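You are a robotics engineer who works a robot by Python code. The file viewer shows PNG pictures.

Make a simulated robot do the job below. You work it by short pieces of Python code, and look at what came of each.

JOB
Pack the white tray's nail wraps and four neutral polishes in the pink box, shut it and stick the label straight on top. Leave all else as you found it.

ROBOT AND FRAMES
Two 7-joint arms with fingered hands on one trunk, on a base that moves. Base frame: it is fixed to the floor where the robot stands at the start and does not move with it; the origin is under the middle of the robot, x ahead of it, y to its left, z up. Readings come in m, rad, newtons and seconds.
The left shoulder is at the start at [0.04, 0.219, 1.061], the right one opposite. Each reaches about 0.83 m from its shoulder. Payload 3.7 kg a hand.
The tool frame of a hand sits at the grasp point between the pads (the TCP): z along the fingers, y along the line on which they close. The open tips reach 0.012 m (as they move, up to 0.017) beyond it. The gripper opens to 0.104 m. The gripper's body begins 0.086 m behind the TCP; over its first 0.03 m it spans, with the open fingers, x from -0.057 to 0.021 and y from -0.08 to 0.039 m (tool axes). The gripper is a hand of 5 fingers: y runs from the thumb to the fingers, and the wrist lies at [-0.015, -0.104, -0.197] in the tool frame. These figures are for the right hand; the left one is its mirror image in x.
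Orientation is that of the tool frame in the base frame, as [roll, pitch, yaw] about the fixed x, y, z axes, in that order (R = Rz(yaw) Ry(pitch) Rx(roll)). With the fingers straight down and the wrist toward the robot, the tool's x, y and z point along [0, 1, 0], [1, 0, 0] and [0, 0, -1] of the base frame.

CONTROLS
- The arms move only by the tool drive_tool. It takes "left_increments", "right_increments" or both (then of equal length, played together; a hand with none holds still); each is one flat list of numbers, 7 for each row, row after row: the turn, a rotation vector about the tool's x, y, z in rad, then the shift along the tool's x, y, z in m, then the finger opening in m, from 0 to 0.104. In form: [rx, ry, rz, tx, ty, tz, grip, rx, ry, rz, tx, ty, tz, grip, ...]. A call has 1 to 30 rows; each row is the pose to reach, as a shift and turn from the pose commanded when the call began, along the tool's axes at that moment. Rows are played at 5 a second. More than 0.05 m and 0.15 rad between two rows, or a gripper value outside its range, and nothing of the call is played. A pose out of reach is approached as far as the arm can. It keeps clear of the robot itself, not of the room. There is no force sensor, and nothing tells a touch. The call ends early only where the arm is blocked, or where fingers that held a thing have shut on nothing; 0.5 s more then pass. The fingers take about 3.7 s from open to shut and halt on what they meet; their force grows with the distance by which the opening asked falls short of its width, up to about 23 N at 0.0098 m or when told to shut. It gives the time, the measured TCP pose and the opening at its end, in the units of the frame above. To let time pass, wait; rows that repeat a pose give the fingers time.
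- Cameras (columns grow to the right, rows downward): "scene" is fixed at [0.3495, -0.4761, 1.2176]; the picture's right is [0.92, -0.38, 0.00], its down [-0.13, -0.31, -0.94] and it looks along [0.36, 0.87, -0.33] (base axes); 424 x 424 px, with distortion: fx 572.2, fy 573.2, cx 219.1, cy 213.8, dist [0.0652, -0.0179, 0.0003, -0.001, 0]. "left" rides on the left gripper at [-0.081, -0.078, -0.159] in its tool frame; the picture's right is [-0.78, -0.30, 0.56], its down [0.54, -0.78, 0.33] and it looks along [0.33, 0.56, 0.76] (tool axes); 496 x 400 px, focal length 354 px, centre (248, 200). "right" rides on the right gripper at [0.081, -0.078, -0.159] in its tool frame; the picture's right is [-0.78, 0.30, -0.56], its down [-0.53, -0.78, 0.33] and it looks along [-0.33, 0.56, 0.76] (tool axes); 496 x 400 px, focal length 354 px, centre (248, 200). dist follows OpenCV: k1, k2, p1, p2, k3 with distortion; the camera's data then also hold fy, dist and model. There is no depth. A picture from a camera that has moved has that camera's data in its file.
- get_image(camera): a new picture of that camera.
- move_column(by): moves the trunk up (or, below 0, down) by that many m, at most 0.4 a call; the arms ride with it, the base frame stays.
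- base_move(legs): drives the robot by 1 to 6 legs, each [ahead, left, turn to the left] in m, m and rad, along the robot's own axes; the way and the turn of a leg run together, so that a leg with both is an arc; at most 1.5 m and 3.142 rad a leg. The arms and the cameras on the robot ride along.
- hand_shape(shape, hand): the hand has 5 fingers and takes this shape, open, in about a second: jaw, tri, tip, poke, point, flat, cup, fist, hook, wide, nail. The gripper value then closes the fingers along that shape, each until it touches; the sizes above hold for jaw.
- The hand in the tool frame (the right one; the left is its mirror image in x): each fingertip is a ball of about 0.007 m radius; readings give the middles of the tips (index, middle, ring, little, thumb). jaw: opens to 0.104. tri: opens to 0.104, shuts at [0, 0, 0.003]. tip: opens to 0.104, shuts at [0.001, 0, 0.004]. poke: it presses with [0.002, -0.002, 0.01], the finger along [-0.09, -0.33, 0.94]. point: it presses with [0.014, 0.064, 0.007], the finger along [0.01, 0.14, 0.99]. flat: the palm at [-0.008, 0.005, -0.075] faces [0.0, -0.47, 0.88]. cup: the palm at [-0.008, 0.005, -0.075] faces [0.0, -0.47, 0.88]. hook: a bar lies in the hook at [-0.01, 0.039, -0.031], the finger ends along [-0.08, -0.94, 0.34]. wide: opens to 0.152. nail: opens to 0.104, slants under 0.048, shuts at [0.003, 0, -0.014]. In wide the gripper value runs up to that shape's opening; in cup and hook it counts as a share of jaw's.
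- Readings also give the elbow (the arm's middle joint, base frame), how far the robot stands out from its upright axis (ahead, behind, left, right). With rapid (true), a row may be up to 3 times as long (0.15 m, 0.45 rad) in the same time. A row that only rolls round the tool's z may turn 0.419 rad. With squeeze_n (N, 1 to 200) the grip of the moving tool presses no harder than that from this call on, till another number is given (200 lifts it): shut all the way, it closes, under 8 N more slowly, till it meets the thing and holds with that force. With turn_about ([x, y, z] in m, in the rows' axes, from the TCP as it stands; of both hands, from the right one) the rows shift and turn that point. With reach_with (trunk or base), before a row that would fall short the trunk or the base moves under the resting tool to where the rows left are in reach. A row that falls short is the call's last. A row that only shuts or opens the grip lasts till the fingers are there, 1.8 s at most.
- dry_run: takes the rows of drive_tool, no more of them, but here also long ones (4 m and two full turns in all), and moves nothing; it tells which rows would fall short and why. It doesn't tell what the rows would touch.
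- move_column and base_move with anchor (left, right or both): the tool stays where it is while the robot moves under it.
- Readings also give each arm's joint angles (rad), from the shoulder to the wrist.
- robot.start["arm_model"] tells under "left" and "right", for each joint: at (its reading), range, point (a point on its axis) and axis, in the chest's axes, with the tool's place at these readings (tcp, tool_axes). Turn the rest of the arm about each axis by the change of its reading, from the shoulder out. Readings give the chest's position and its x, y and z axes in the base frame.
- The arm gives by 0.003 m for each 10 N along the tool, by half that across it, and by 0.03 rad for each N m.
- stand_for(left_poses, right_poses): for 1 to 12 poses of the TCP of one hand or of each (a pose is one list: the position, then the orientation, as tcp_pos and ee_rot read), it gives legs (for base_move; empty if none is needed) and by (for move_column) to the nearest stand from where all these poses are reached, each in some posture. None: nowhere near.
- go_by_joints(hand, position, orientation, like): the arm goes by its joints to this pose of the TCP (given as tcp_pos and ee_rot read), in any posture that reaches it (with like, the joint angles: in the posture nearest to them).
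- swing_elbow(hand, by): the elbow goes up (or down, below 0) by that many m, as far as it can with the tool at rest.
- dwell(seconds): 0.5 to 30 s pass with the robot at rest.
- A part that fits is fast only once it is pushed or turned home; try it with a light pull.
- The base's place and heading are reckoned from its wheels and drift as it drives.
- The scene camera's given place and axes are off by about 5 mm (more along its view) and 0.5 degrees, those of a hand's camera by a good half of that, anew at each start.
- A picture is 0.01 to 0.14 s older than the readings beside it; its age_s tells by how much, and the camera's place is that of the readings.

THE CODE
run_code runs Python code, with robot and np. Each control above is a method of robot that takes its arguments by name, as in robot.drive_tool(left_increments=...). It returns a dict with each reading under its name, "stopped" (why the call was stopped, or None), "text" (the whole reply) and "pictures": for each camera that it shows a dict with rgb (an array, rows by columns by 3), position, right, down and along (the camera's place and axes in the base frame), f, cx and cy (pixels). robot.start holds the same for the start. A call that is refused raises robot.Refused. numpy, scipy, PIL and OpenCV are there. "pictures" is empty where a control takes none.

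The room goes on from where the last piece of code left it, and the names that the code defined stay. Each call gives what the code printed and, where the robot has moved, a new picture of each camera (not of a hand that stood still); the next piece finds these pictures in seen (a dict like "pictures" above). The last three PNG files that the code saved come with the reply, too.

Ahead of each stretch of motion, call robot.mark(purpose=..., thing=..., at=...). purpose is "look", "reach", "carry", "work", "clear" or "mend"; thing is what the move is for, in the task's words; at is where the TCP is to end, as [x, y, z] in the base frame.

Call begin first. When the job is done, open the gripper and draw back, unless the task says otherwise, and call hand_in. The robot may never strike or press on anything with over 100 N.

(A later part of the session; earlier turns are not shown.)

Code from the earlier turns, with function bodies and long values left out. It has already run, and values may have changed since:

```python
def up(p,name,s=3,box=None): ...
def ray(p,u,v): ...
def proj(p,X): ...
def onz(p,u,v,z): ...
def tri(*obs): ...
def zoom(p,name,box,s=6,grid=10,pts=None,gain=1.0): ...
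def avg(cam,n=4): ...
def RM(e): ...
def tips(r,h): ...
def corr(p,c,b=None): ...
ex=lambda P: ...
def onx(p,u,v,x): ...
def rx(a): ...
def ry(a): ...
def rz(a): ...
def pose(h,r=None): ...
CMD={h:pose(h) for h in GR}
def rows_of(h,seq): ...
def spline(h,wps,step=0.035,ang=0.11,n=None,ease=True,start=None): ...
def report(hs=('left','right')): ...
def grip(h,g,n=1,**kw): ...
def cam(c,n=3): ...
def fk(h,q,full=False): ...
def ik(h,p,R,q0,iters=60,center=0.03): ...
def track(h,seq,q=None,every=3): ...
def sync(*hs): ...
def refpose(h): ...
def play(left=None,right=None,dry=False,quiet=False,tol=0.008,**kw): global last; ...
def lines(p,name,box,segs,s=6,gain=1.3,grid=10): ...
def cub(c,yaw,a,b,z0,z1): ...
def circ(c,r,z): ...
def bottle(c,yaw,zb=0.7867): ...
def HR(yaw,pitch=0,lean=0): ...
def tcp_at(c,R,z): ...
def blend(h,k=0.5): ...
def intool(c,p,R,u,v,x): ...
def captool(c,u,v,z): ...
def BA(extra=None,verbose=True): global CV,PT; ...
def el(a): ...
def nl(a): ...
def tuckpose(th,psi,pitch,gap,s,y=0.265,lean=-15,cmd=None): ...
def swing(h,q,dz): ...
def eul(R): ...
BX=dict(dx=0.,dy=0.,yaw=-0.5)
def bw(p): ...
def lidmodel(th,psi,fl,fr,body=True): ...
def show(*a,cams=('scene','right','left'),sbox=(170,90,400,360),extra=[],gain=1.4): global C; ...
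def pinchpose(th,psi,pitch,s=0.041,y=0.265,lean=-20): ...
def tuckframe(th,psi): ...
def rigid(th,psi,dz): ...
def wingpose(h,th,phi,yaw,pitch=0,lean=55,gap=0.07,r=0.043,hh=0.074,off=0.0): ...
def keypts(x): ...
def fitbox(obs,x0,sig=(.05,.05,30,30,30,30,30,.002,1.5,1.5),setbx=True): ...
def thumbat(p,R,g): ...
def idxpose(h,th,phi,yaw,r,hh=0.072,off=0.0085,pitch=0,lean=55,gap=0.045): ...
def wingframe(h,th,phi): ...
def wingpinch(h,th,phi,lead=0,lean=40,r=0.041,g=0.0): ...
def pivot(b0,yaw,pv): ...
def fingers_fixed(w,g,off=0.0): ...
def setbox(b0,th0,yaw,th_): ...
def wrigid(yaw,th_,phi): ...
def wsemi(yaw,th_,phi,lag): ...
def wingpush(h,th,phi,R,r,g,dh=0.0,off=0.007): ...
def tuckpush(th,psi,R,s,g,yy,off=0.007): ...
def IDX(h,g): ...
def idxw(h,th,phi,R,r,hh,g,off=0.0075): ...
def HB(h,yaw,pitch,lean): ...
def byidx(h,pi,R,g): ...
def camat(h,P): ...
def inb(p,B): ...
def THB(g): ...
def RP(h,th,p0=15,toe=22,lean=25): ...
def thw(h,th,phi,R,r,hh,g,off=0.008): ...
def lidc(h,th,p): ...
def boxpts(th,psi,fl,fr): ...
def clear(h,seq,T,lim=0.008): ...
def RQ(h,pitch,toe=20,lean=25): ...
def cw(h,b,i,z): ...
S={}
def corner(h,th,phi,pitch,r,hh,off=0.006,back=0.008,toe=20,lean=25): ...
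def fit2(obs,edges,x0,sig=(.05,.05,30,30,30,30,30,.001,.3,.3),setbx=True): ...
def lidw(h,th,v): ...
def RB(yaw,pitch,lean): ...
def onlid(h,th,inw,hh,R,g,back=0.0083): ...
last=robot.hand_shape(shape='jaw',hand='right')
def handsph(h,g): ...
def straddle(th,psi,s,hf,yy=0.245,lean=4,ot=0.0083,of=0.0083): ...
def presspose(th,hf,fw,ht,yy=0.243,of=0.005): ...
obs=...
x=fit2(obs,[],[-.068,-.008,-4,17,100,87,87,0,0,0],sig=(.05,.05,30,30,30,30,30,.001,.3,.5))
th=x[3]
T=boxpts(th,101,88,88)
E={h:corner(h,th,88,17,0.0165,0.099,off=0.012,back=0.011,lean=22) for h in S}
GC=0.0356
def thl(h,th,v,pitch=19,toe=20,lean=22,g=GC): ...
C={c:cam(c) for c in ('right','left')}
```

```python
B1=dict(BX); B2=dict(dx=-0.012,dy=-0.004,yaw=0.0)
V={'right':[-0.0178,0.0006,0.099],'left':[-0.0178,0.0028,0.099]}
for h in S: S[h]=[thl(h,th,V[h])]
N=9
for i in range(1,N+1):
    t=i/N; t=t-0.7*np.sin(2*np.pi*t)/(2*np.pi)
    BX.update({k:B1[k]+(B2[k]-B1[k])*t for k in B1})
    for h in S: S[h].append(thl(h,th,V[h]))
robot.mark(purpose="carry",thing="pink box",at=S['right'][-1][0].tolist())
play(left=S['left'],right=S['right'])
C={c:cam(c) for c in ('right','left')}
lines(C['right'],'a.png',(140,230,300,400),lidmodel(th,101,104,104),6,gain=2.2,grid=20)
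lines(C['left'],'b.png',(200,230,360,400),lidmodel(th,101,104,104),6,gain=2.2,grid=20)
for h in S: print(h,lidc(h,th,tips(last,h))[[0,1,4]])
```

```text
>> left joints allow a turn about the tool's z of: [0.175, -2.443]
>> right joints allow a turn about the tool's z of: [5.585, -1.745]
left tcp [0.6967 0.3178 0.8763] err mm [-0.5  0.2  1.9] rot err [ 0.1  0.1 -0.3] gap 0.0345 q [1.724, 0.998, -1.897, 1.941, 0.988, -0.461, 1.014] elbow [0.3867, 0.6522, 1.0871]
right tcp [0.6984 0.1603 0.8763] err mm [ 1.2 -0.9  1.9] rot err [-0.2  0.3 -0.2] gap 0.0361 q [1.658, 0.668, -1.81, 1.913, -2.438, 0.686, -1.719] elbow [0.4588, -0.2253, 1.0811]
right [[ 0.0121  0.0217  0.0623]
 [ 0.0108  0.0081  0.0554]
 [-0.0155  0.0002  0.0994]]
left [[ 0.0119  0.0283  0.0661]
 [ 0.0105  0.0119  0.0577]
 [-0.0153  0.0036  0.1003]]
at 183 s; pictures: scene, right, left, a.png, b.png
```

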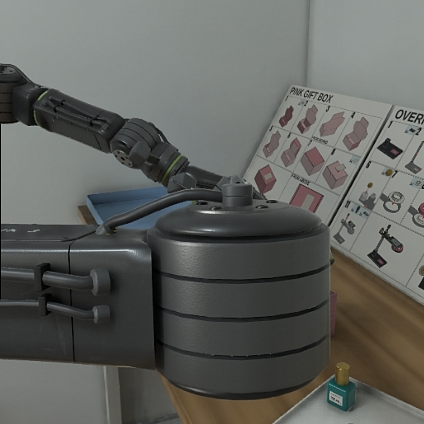

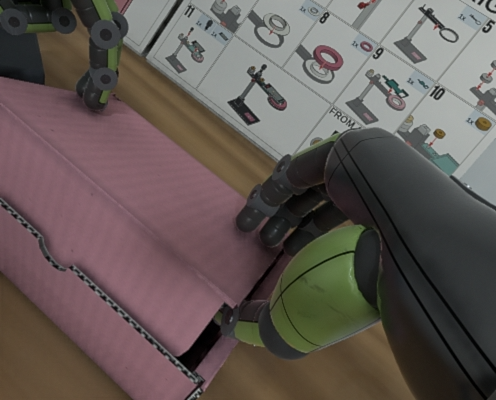

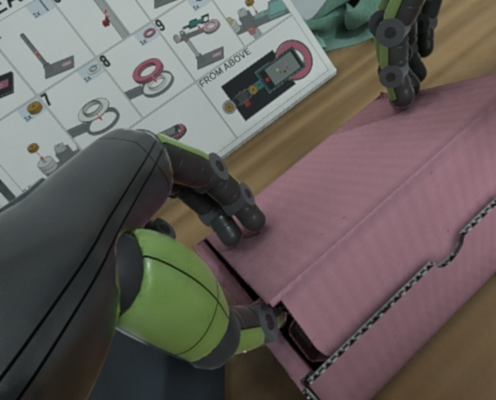

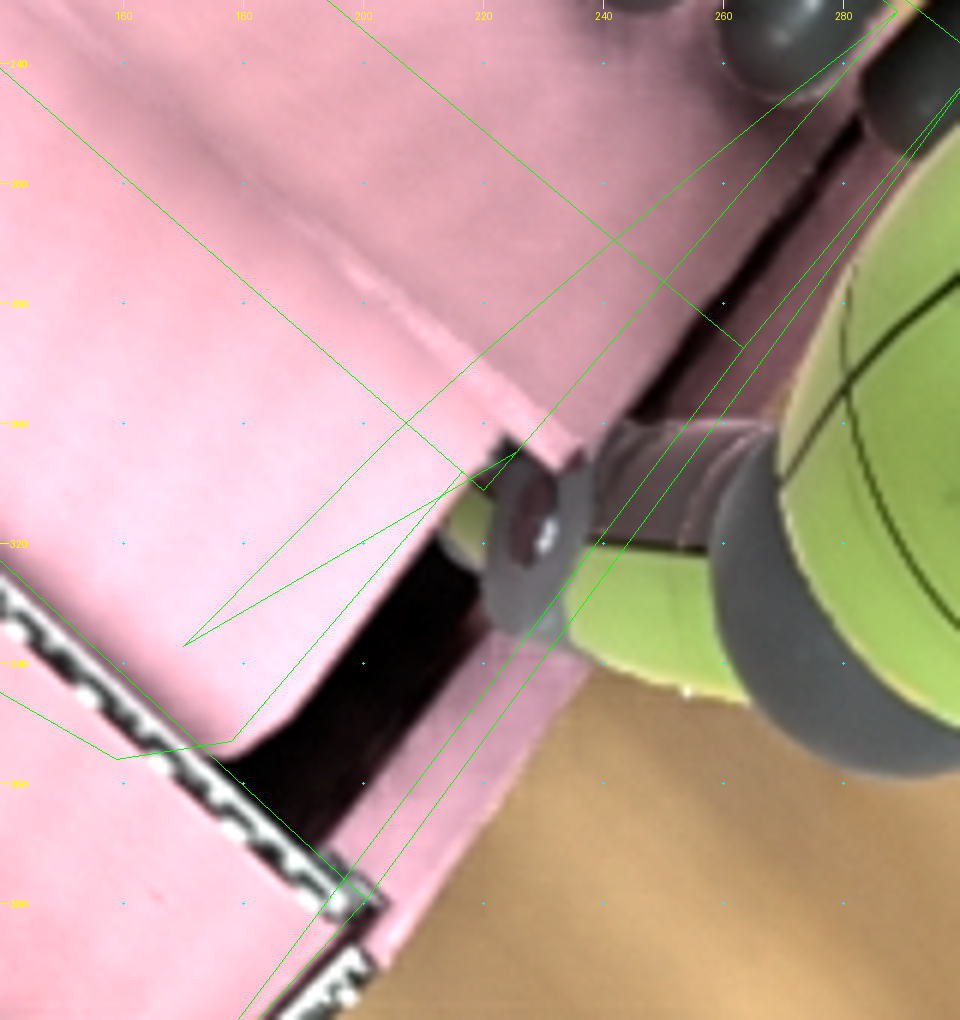

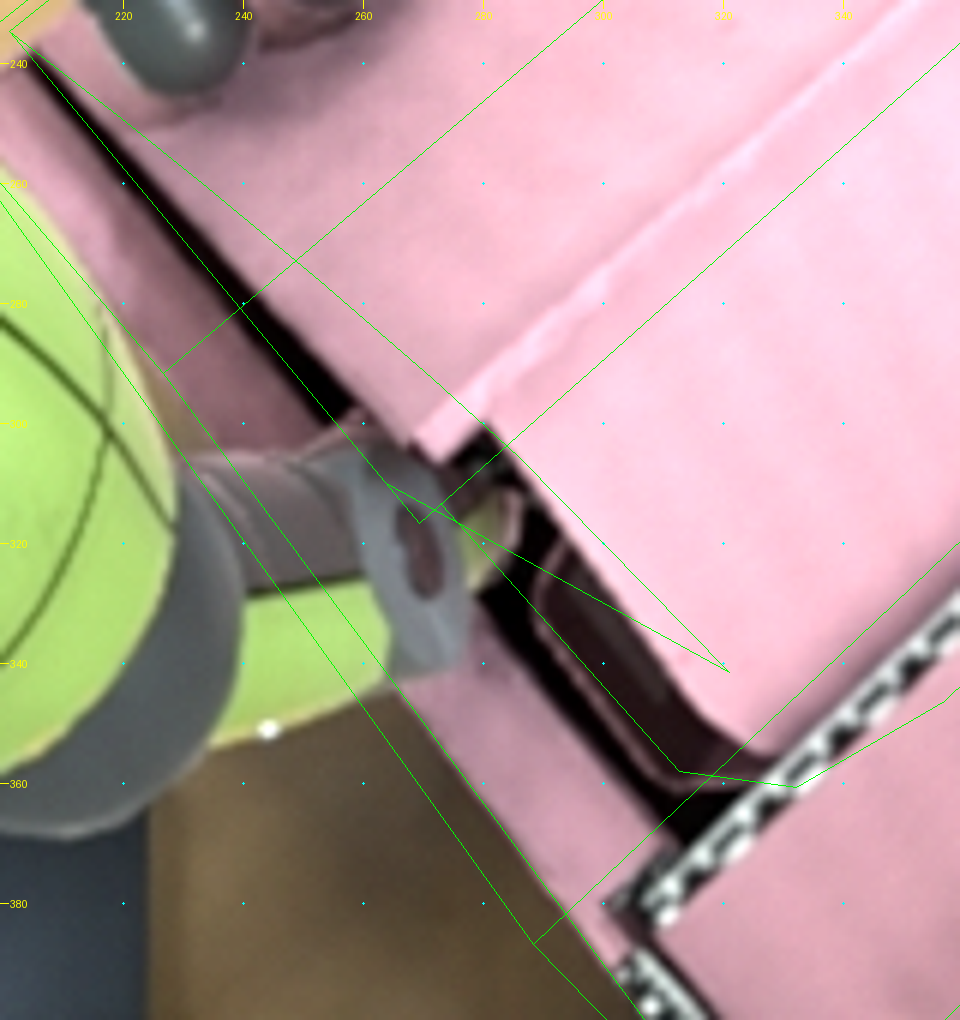

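```python
Bc=(BX['dx'],BX['dy']-0.002,0)
for z in (0.786,0.8125): print(z,[inb(onz(C['left'],*uv,z),Bc) for uv in [(288,331),(312,361),(294,321)]])
Cs=dict(C)
for h in S:
    S[h]=[thl(h,th,[-0.0178+0.002*t,V[h][1]+((-0.0135 if h=='right' else -0.0095)-V[h][1])*t,0.099],19-2*t) for t in (0.12,0.35,0.6,0.85,1.0)]
robot.mark(purpose="mend",thing="side flaps of the pink box's lid",at=S['right'][-1][0].tolist())
play(left=S['left'],right=S['right'])
show(20,102,88,88,cams=('right','left'))
zoom(C['left'],'c.png',(200,230,360,400),6,gain=2.6,grid=20)
```

```text
0.786 [array([0.72  , 0.3289, 0.786 ]), array([0.6923, 0.3295, 0.786 ]), array([0.7227, 0.3209, 0.786 ])]
0.8125 [array([0.7038, 0.3296, 0.8125]), array([0.6792, 0.3302, 0.8125]), array([0.7062, 0.3226, 0.8125])]
>> left joints allow a turn about the tool's z of: [0.0, -2.618]
>> right joints allow a turn about the tool's z of: [5.585, -0.349]
left tcp [0.7004 0.3302 0.8767] err mm [2.3 0.3 1.2] rot err [ 0.1 -0.3 -0.2] gap 0.0351 q [1.766, 1.012, -1.934, 1.916, 1.119, -0.445, 0.908] elbow [0.3794, 0.6549, 1.0901]
right tcp [0.6999 0.1478 0.8759] err mm [1.8 0.7 0.4] rot err [ 0.  -0.2  0.2] gap 0.0343 q [1.686, 0.698, -1.833, 1.901, -2.353, 0.641, -1.78] elbow [0.4549, -0.2295, 1.086]
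at 185 s; pictures: scene, right, left, a.png, b.png, c.png
```

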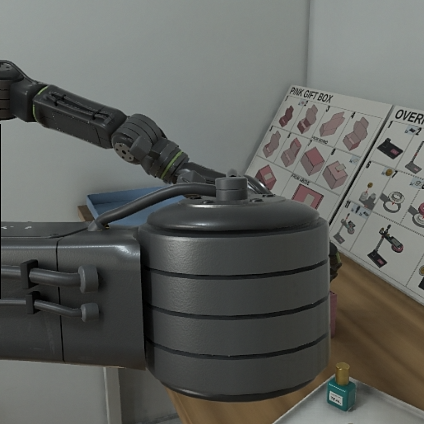

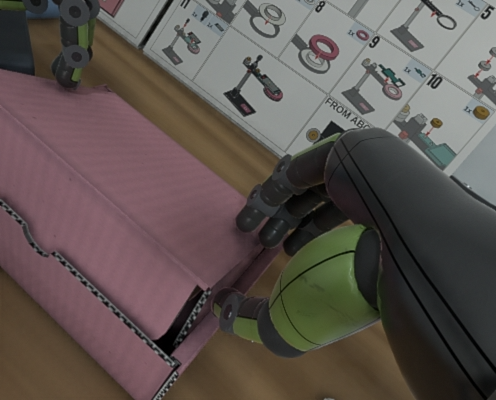

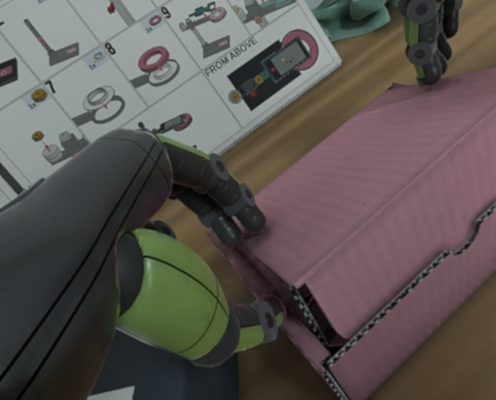

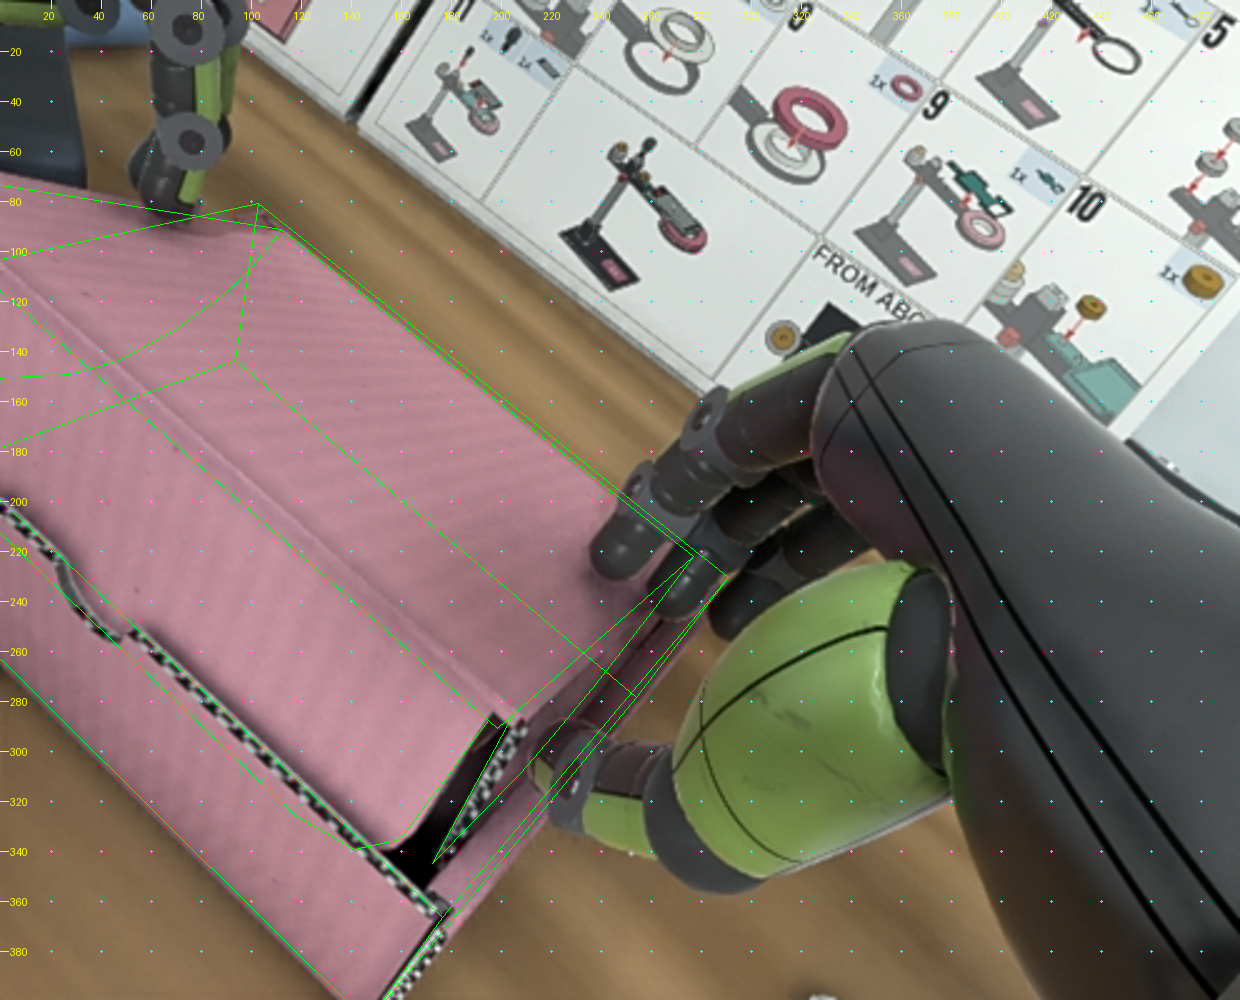

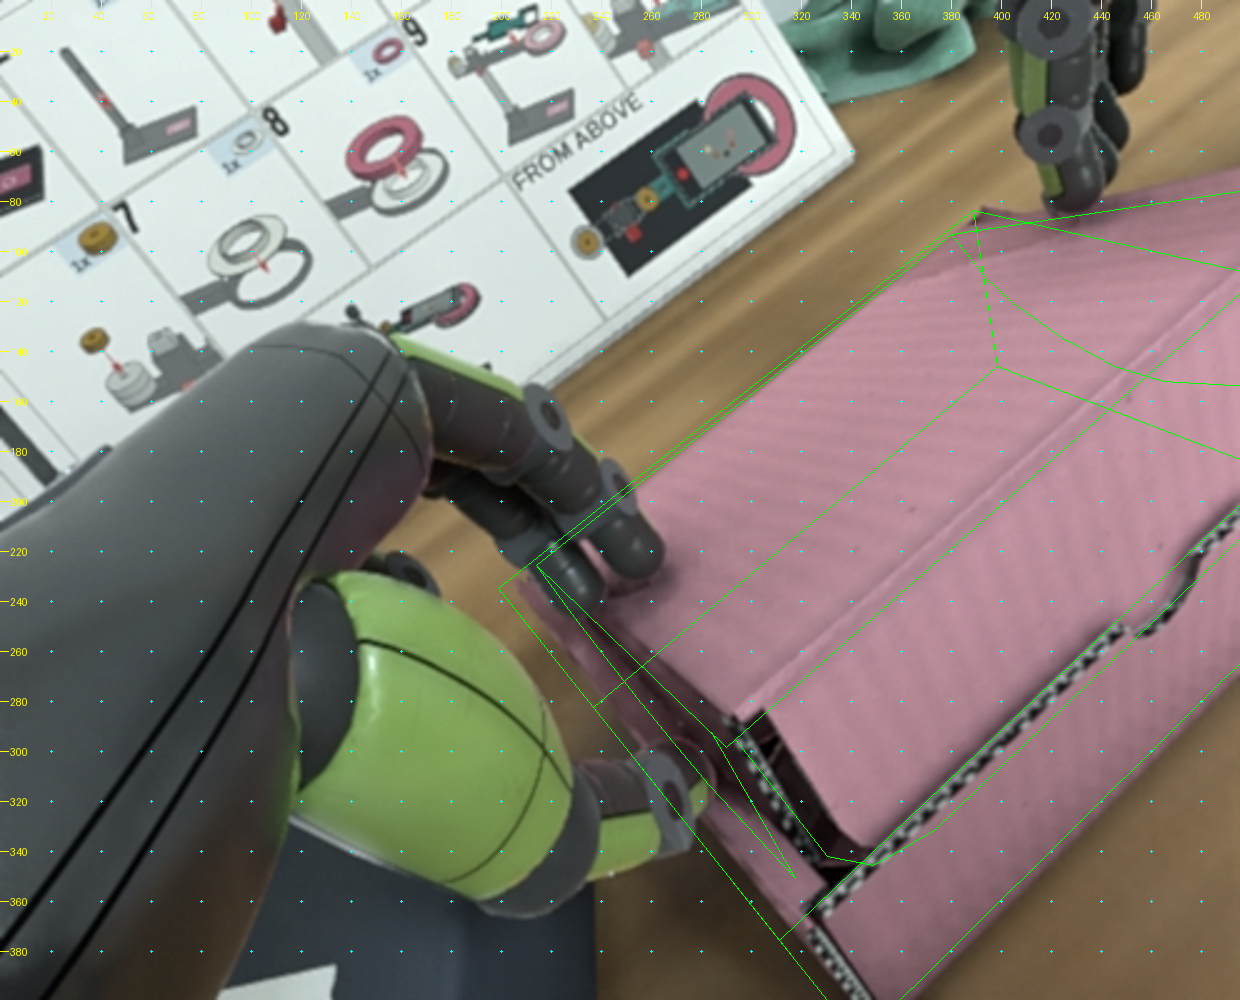

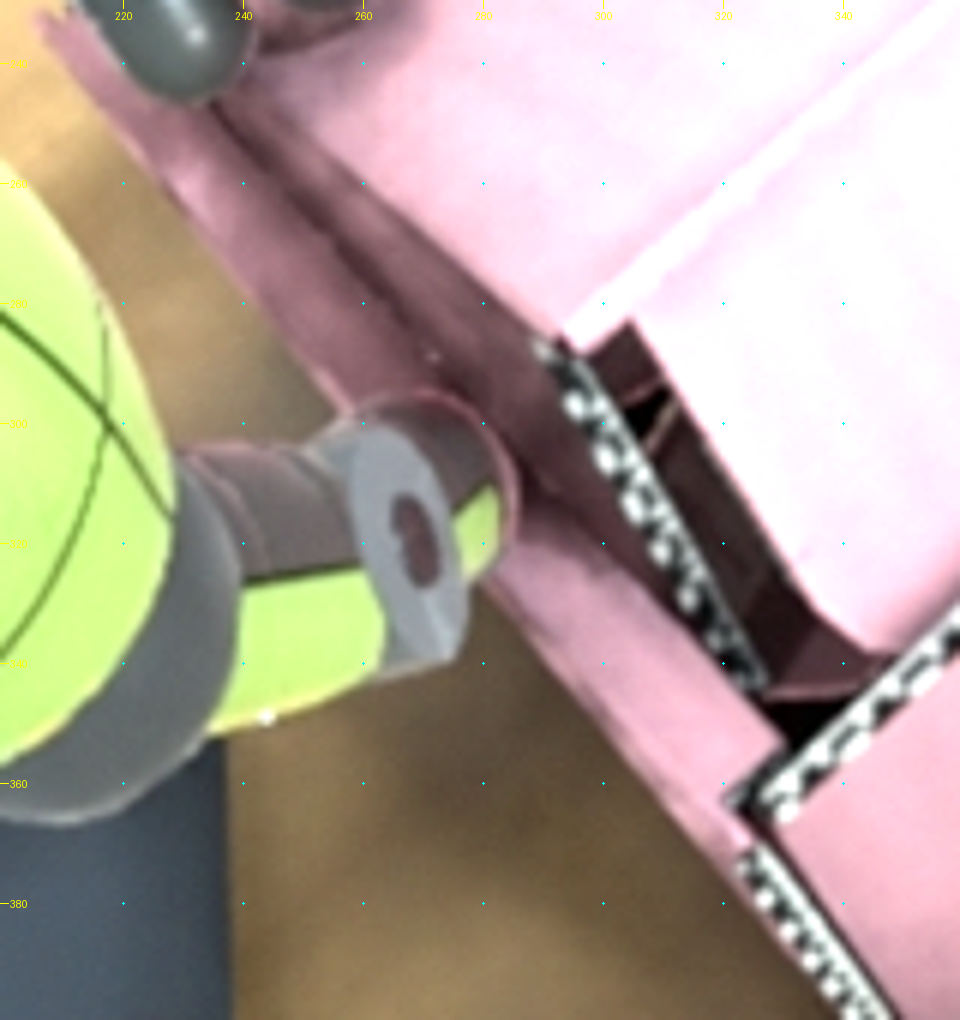

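```python
obs=[('right','cR',(206,286)),('left','cL',(291,286)),('right','BLt',(106,85)),('left','BRt',(393,83)),('right','FRt',(181,368)),('left','FLt',(319,369)),('right','nL',(22,222)),('right','nR',(52,252)),('left','nL',(449,251)),('left','nR',(477,221))]
x=fit2(obs,[],[BX['dx'],BX['dy'],0,22,100,87,87,0,0,0],sig=(.05,.05,30,30,30,30,30,.001,.3,.5))
th=x[3]; Bc=(BX['dx'],BX['dy'],BX['yaw'])
print(inb(C['left']['position'],Bc),inb(Cs['left']['position'],Bc))
def bottle(x,y,a,b): return [bw(s) for s in cub([x,y],0,a,b,.786,.8125)+[[[x+.007*np.cos(t),y+.007*np.sin(t),z] for t in np.linspace(0,6.29,17)] for z in (.8125,.837)]]
sg=bottle(.701,.308,.027,.021)+bottle(.735,.312,.021,.027)
lines(C['left'],'a.png',(270,265,370,375),sg,9,gain=4,grid=10)
lines(Cs['left'],'b.png',(255,275,355,385),sg,9,gain=4,grid=10)
lines(C['right'],'c.png',(130,260,230,370),bottle(.702,.178,.027,.021)+bottle(.735,.176,.021,.027),9,gain=4,grid=10)
```

```text
{'dx': -0.0145, 'dy': -0.0077, 'yaw': -0.063, 'th': 22.1794, 'psi': 100.0, 'fl': 87.0, 'fr': 87.0, 'dz': 0.0005, 'ra': -0.3621, 'rb': 0.7065}
[ 2.8  1.5 -0.2  0.7 -2.  -0.3  0.3 -1.3 -0.8  4.9 -0.7  3.9 -0.  -0.9  1.6 -1.2 -4.4 -1.  -0.6 -1.2]
[0.5874 0.349  1.023 ] [0.5807 0.3374 1.0176]
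at 185 s; pictures: a.png, b.png, c.png
```

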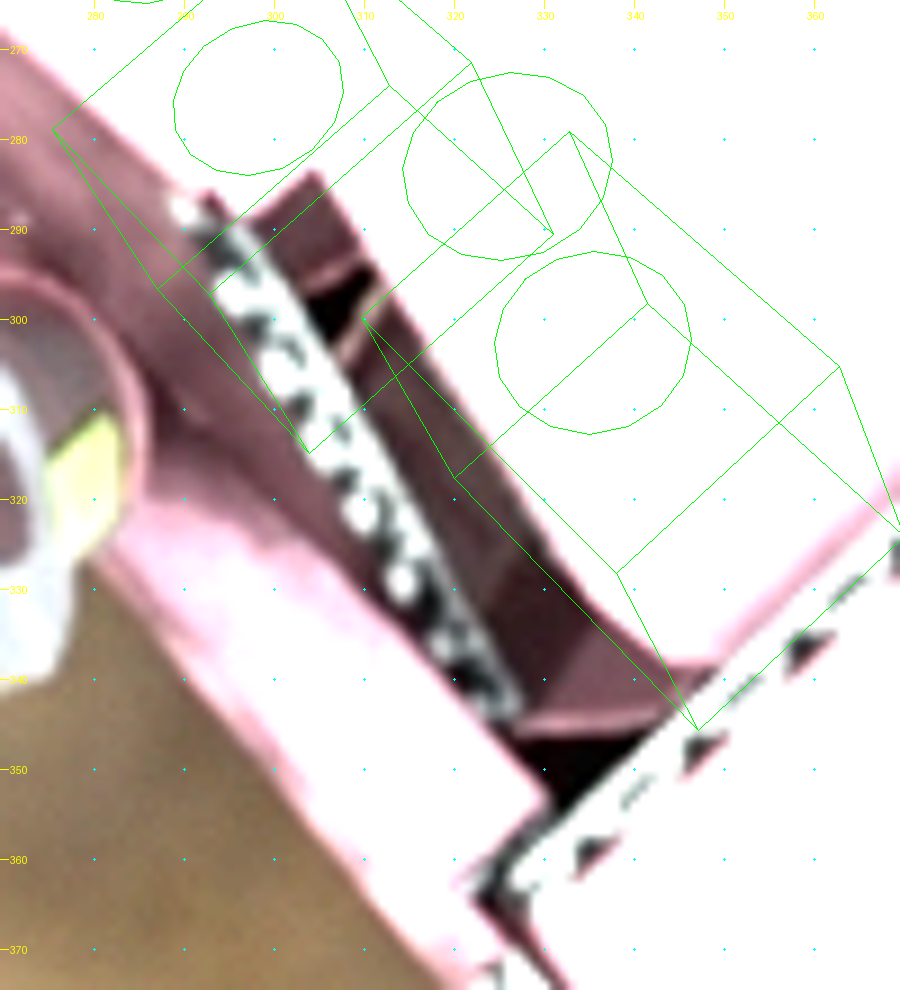

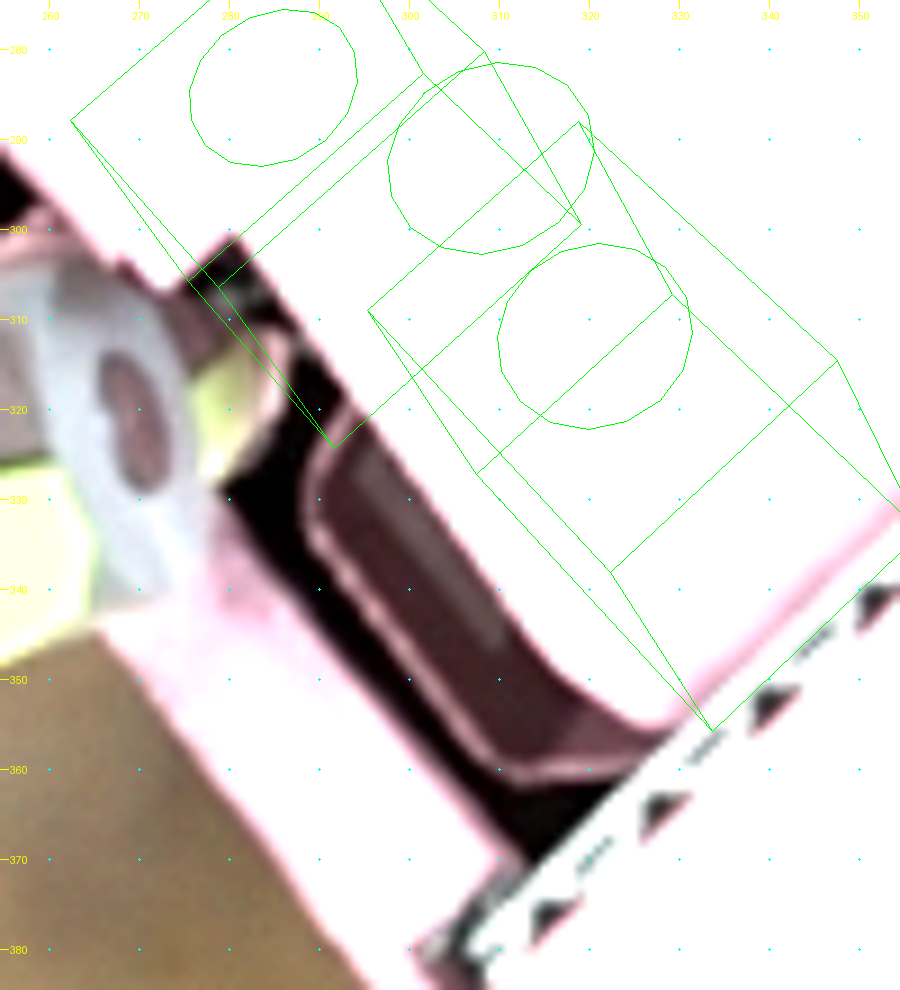

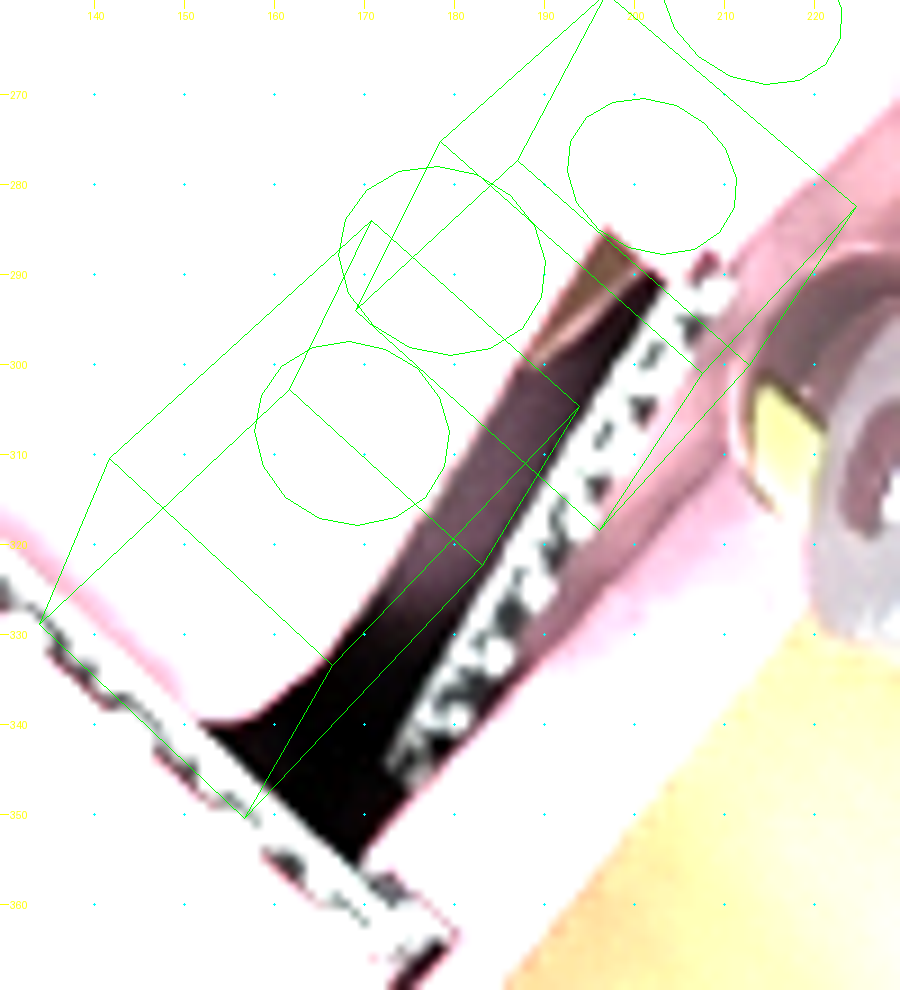

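```python
def edgepress(h,th,pitch,lean,inw=0.014,hf=0.065,toe=22,g=GC,of=0.0055):
    R=RQ(h,pitch,toe,lean); D=handsph(h,g); p=lidw(h,th,[of,inw,hf])-R@D['idx'][0]
    m=lidc(h,th,[p+R@D['mid'][0]])[0]; eff=m[0]+(0.007-np.sqrt(max(0,0.007**2-min(0,m[1]+0.001)**2)))
    if eff<of: p=p+(lidw(h,th,[of-eff,0,0])-lidw(h,th,[0,0,0]))
    return (p,R,g)
for h in S:
    print(h,'now',lidc(h,th,tips(last,h))[[0,1,4]])
    S[h]=[];Ts=[]
    for t in (0.1,0.3,0.55,0.8,1.0):
        a=22+(11.5-22)*t; S[h].append(edgepress(h,a,17-10*t,22-9*t,inw=0.0125+0.002*t,toe=20+2*t)); Ts.append(boxpts(a,100,88,88))
    clear(h,S[h],Ts,0.004); print(np.round(S[h][0][0]-CMD[h][0],4))
robot.mark(purpose="work",thing="lid of the pink box",at=S['right'][-1][0].tolist())
play(left=S['left'],right=S['right'])
show(11.5,98,88,88,cams=('right','left'))
```

```text
right now [[ 0.0078  0.0131  0.0589]
 [ 0.0059 -0.0019  0.051 ]
 [-0.0209 -0.0074  0.0939]]
right 0 [('idx', 'lid', -1), ('mid', 'lid', -2), ('mid', 'wR', -3), ('thb', 'wR', 1)]
right 1 [('idx', 'lid', -1), ('mid', 'lid', -3), ('mid', 'wR', -3), ('thb', 'wR', 1)]
right 2 [('idx', 'lid', -1), ('mid', 'lid', -3), ('mid', 'wR', -3), ('thb', 'wR', 1)]
right 3 [('idx', 'lid', -1), ('mid', 'lid', -3), ('mid', 'wR', -3), ('thb', 'wR', 1)]
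right 4 [('idx', 'lid', -1), ('mid', 'lid', -3), ('mid', 'wR', -3), ('thb', 'wR', 1)]
[-0.0042 -0.0001  0.001 ]
left now [[ 0.0083  0.0118  0.062 ]
 [ 0.0078 -0.0042  0.0525]
 [-0.0219 -0.0141  0.0933]]
left 0 [('idx', 'lid', -1), ('mid', 'lid', -2), ('mid', 'wL', -2)]
left 1 [('idx', 'lid', -1), ('mid', 'lid', -2), ('mid', 'wL', -2)]
left 2 [('idx', 'lid', -1), ('mid', 'lid', -2), ('mid', 'wL', -2)]
left 3 [('idx', 'lid', -1), ('mid', 'lid', -2), ('mid', 'wL', -2)]
left 4 [('idx', 'lid', -1), ('mid', 'lid', -3), ('mid', 'wL', -2)]
[-0.0031 -0.0005  0.0002]
>> left joints allow a turn about the tool's z of: [0.175, -2.793]
>> right joints allow a turn about the tool's z of: [5.76, -0.349]
left tcp [0.692  0.3277 0.8719] err mm [ 1.2 -0.3  1.3] rot err [-0.1 -0.2  0.1] gap 0.0365 q [1.885, 0.906, -2.011, 1.881, 1.299, -0.618, 0.826] elbow [0.4033, 0.6352, 1.1155]
right tcp [0.6905 0.1488 0.8713] err mm [0.9 0.4 0.3] rot err [0.1 0.2 0.1] gap 0.036 q [1.819, 0.597, -1.916, 1.84, -2.046, 0.737, -1.944] elbow [0.4676, -0.2036, 1.1198]
at 186 s; pictures: scene, right, left, a.png, b.png
```

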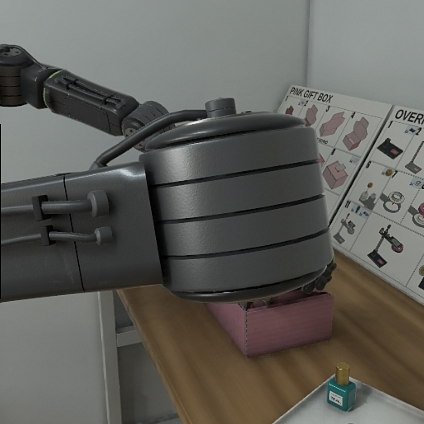

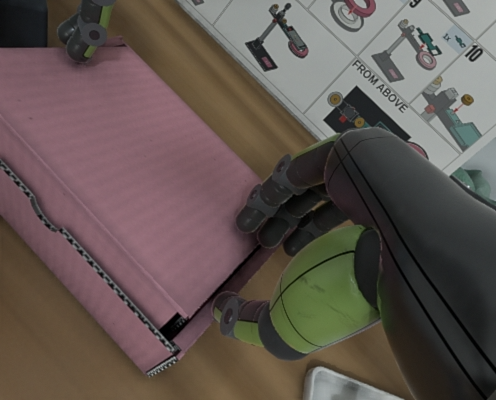

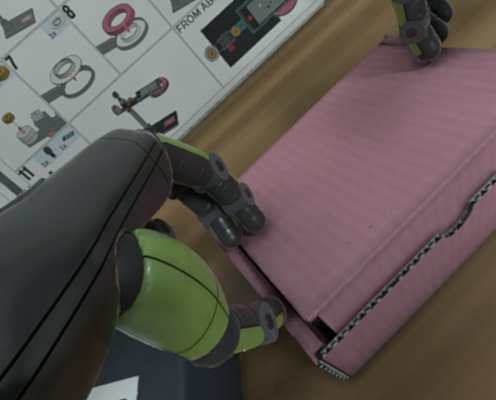

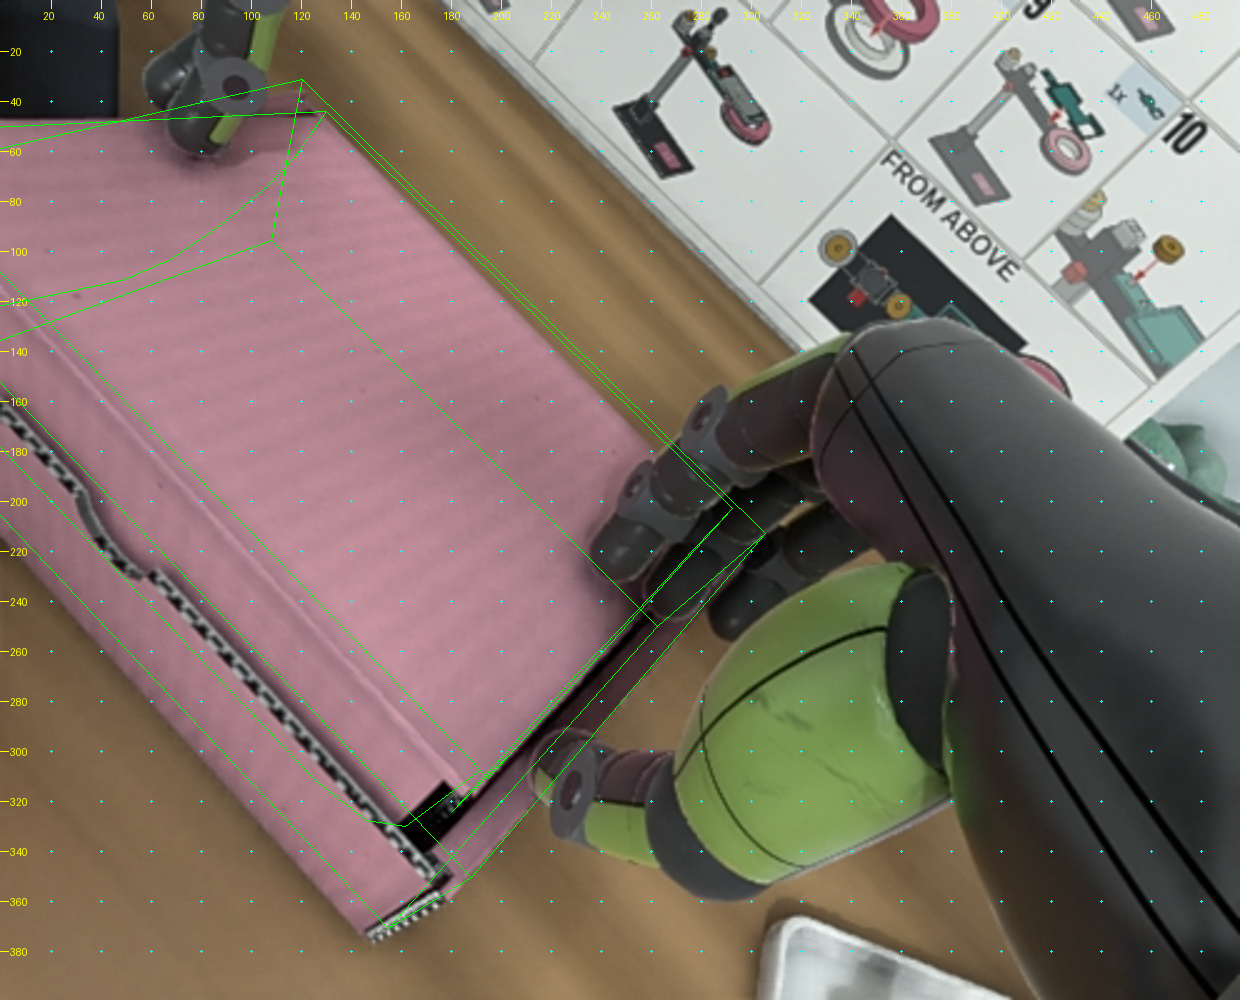

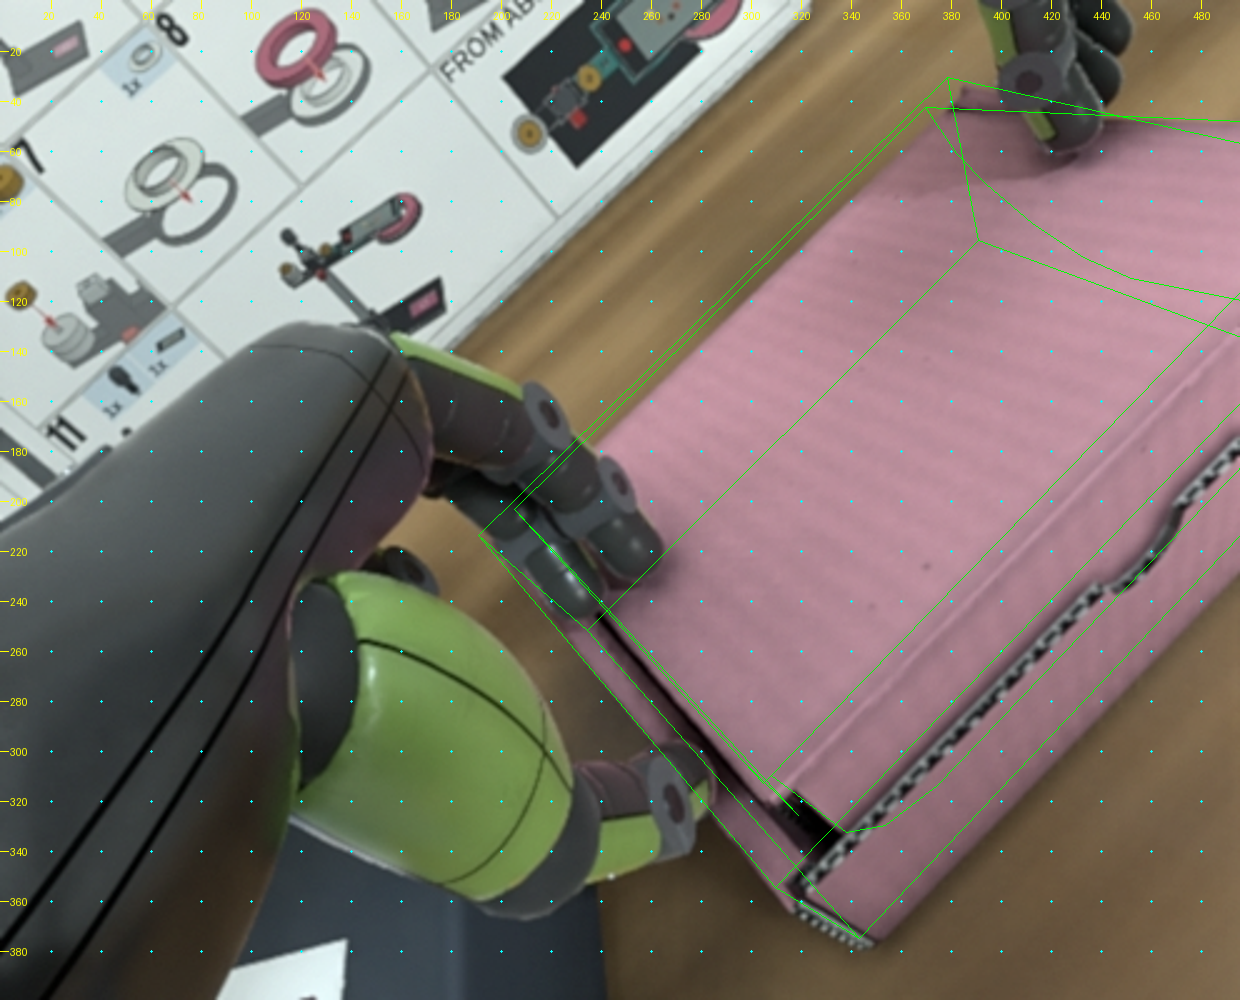

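```python
BX['dx']-=0.004
def seg(ts):
    for h in S:
        S[h]=[edgepress(h,11.5-12*t,7-14*t,13-7*t,inw=0.0145+0.004*t,hf=0.061+0.008*t) for t in ts]
seg((0.15,0.38,0.6))
robot.mark(purpose="work",thing="lid of the pink box",at=edgepress('right',-0.5,-7,6,inw=0.0185,hf=0.069)[0].tolist())
for h in S: clear(h,S[h][-1:],boxpts(4.3,93,88,88),0.004)
play(left=S['left'],right=S['right'],tol=0.0045)
seg((0.78,0.92,1.0))
for h in S: clear(h,S[h][-1:],boxpts(0,90,88,88),0.004)
play(left=S['left'],right=S['right'])
show(0,90,88,88,sbox=(190,220,350,370))
for h in S: print(h,tips(last,h)[[0,1,4]])
```

```text
right 0 [('idx', 'lid', 0), ('mid', 'lid', -3), ('mid', 'wR', -3), ('mid', 'rim', 3), ('thb', 'lid', 1), ('thb', 'wR', 1), ('ring', 'rim', 3)]
left 0 [('idx', 'lid', 0), ('mid', 'lid', -3), ('mid', 'wL', -3), ('mid', 'rim', 3), ('thb', 'lid', 3), ('thb', 'wL', 3)]
>> left joints allow a turn about the tool's z of: [2.269, -2.967]
>> right joints allow a turn about the tool's z of: [2.443, -0.524]
left tcp [0.6836 0.326  0.8682] err mm [-0.6  0.5  1.3] rot err [ 0.1 -0.4 -0.2] gap 0.0356 q [1.909, 0.836, -2.011, 1.822, 1.464, -0.738, 0.733] elbow [0.4165, 0.6201, 1.1277]
right tcp [0.6843 0.1503 0.8689] err mm [ 1.4 -0.6  1.6] rot err [-0.1 -0.1 -0.3] gap 0.0361 q [1.848, 0.527, -1.923, 1.759, -1.831, 0.819, -2.066] elbow [0.4749, -0.1824, 1.1329]
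right 0 [('idx', 'lid', 0), ('mid', 'lid', -3), ('mid', 'wR', -2), ('mid', 'rim', -1), ('ring', 'rim', -2)]
left 0 [('idx', 'lid', -1), ('mid', 'lid', -3), ('mid', 'wL', -3), ('mid', 'rim', -1)]
>> left joints allow a turn about the tool's z of: [2.094, -2.793]
>> right joints allow a turn about the tool's z of: [2.269, -0.349]
left tcp [0.6811 0.3235 0.8655] err mm [ 0.6 -0.3  1.5] rot err [-0.1 -0.3  0. ] gap 0.0364 q [1.909, 0.789, -2.002, 1.768, 1.564, -0.82, 0.677] elbow [0.4265, 0.6075, 1.1333]
right tcp [0.6801 0.1521 0.8668] err mm [ 0.9 -0.5  2.5] rot err [ 0.1 -0.1 -0.2] gap 0.0359 q [1.848, 0.483, -1.913, 1.695, -1.702, 0.878, -2.161] elbow [0.481, -0.1726, 1.1324]
right [[0.7007 0.1665 0.8608]
 [0.705  0.1516 0.8591]
 [0.6558 0.143  0.8672]]
left [[0.7004 0.3054 0.8597]
 [0.7062 0.3212 0.8573]
 [0.6568 0.3335 0.8647]]
at 189 s; pictures: scene, right, left, a.png, b.png, c.png
```

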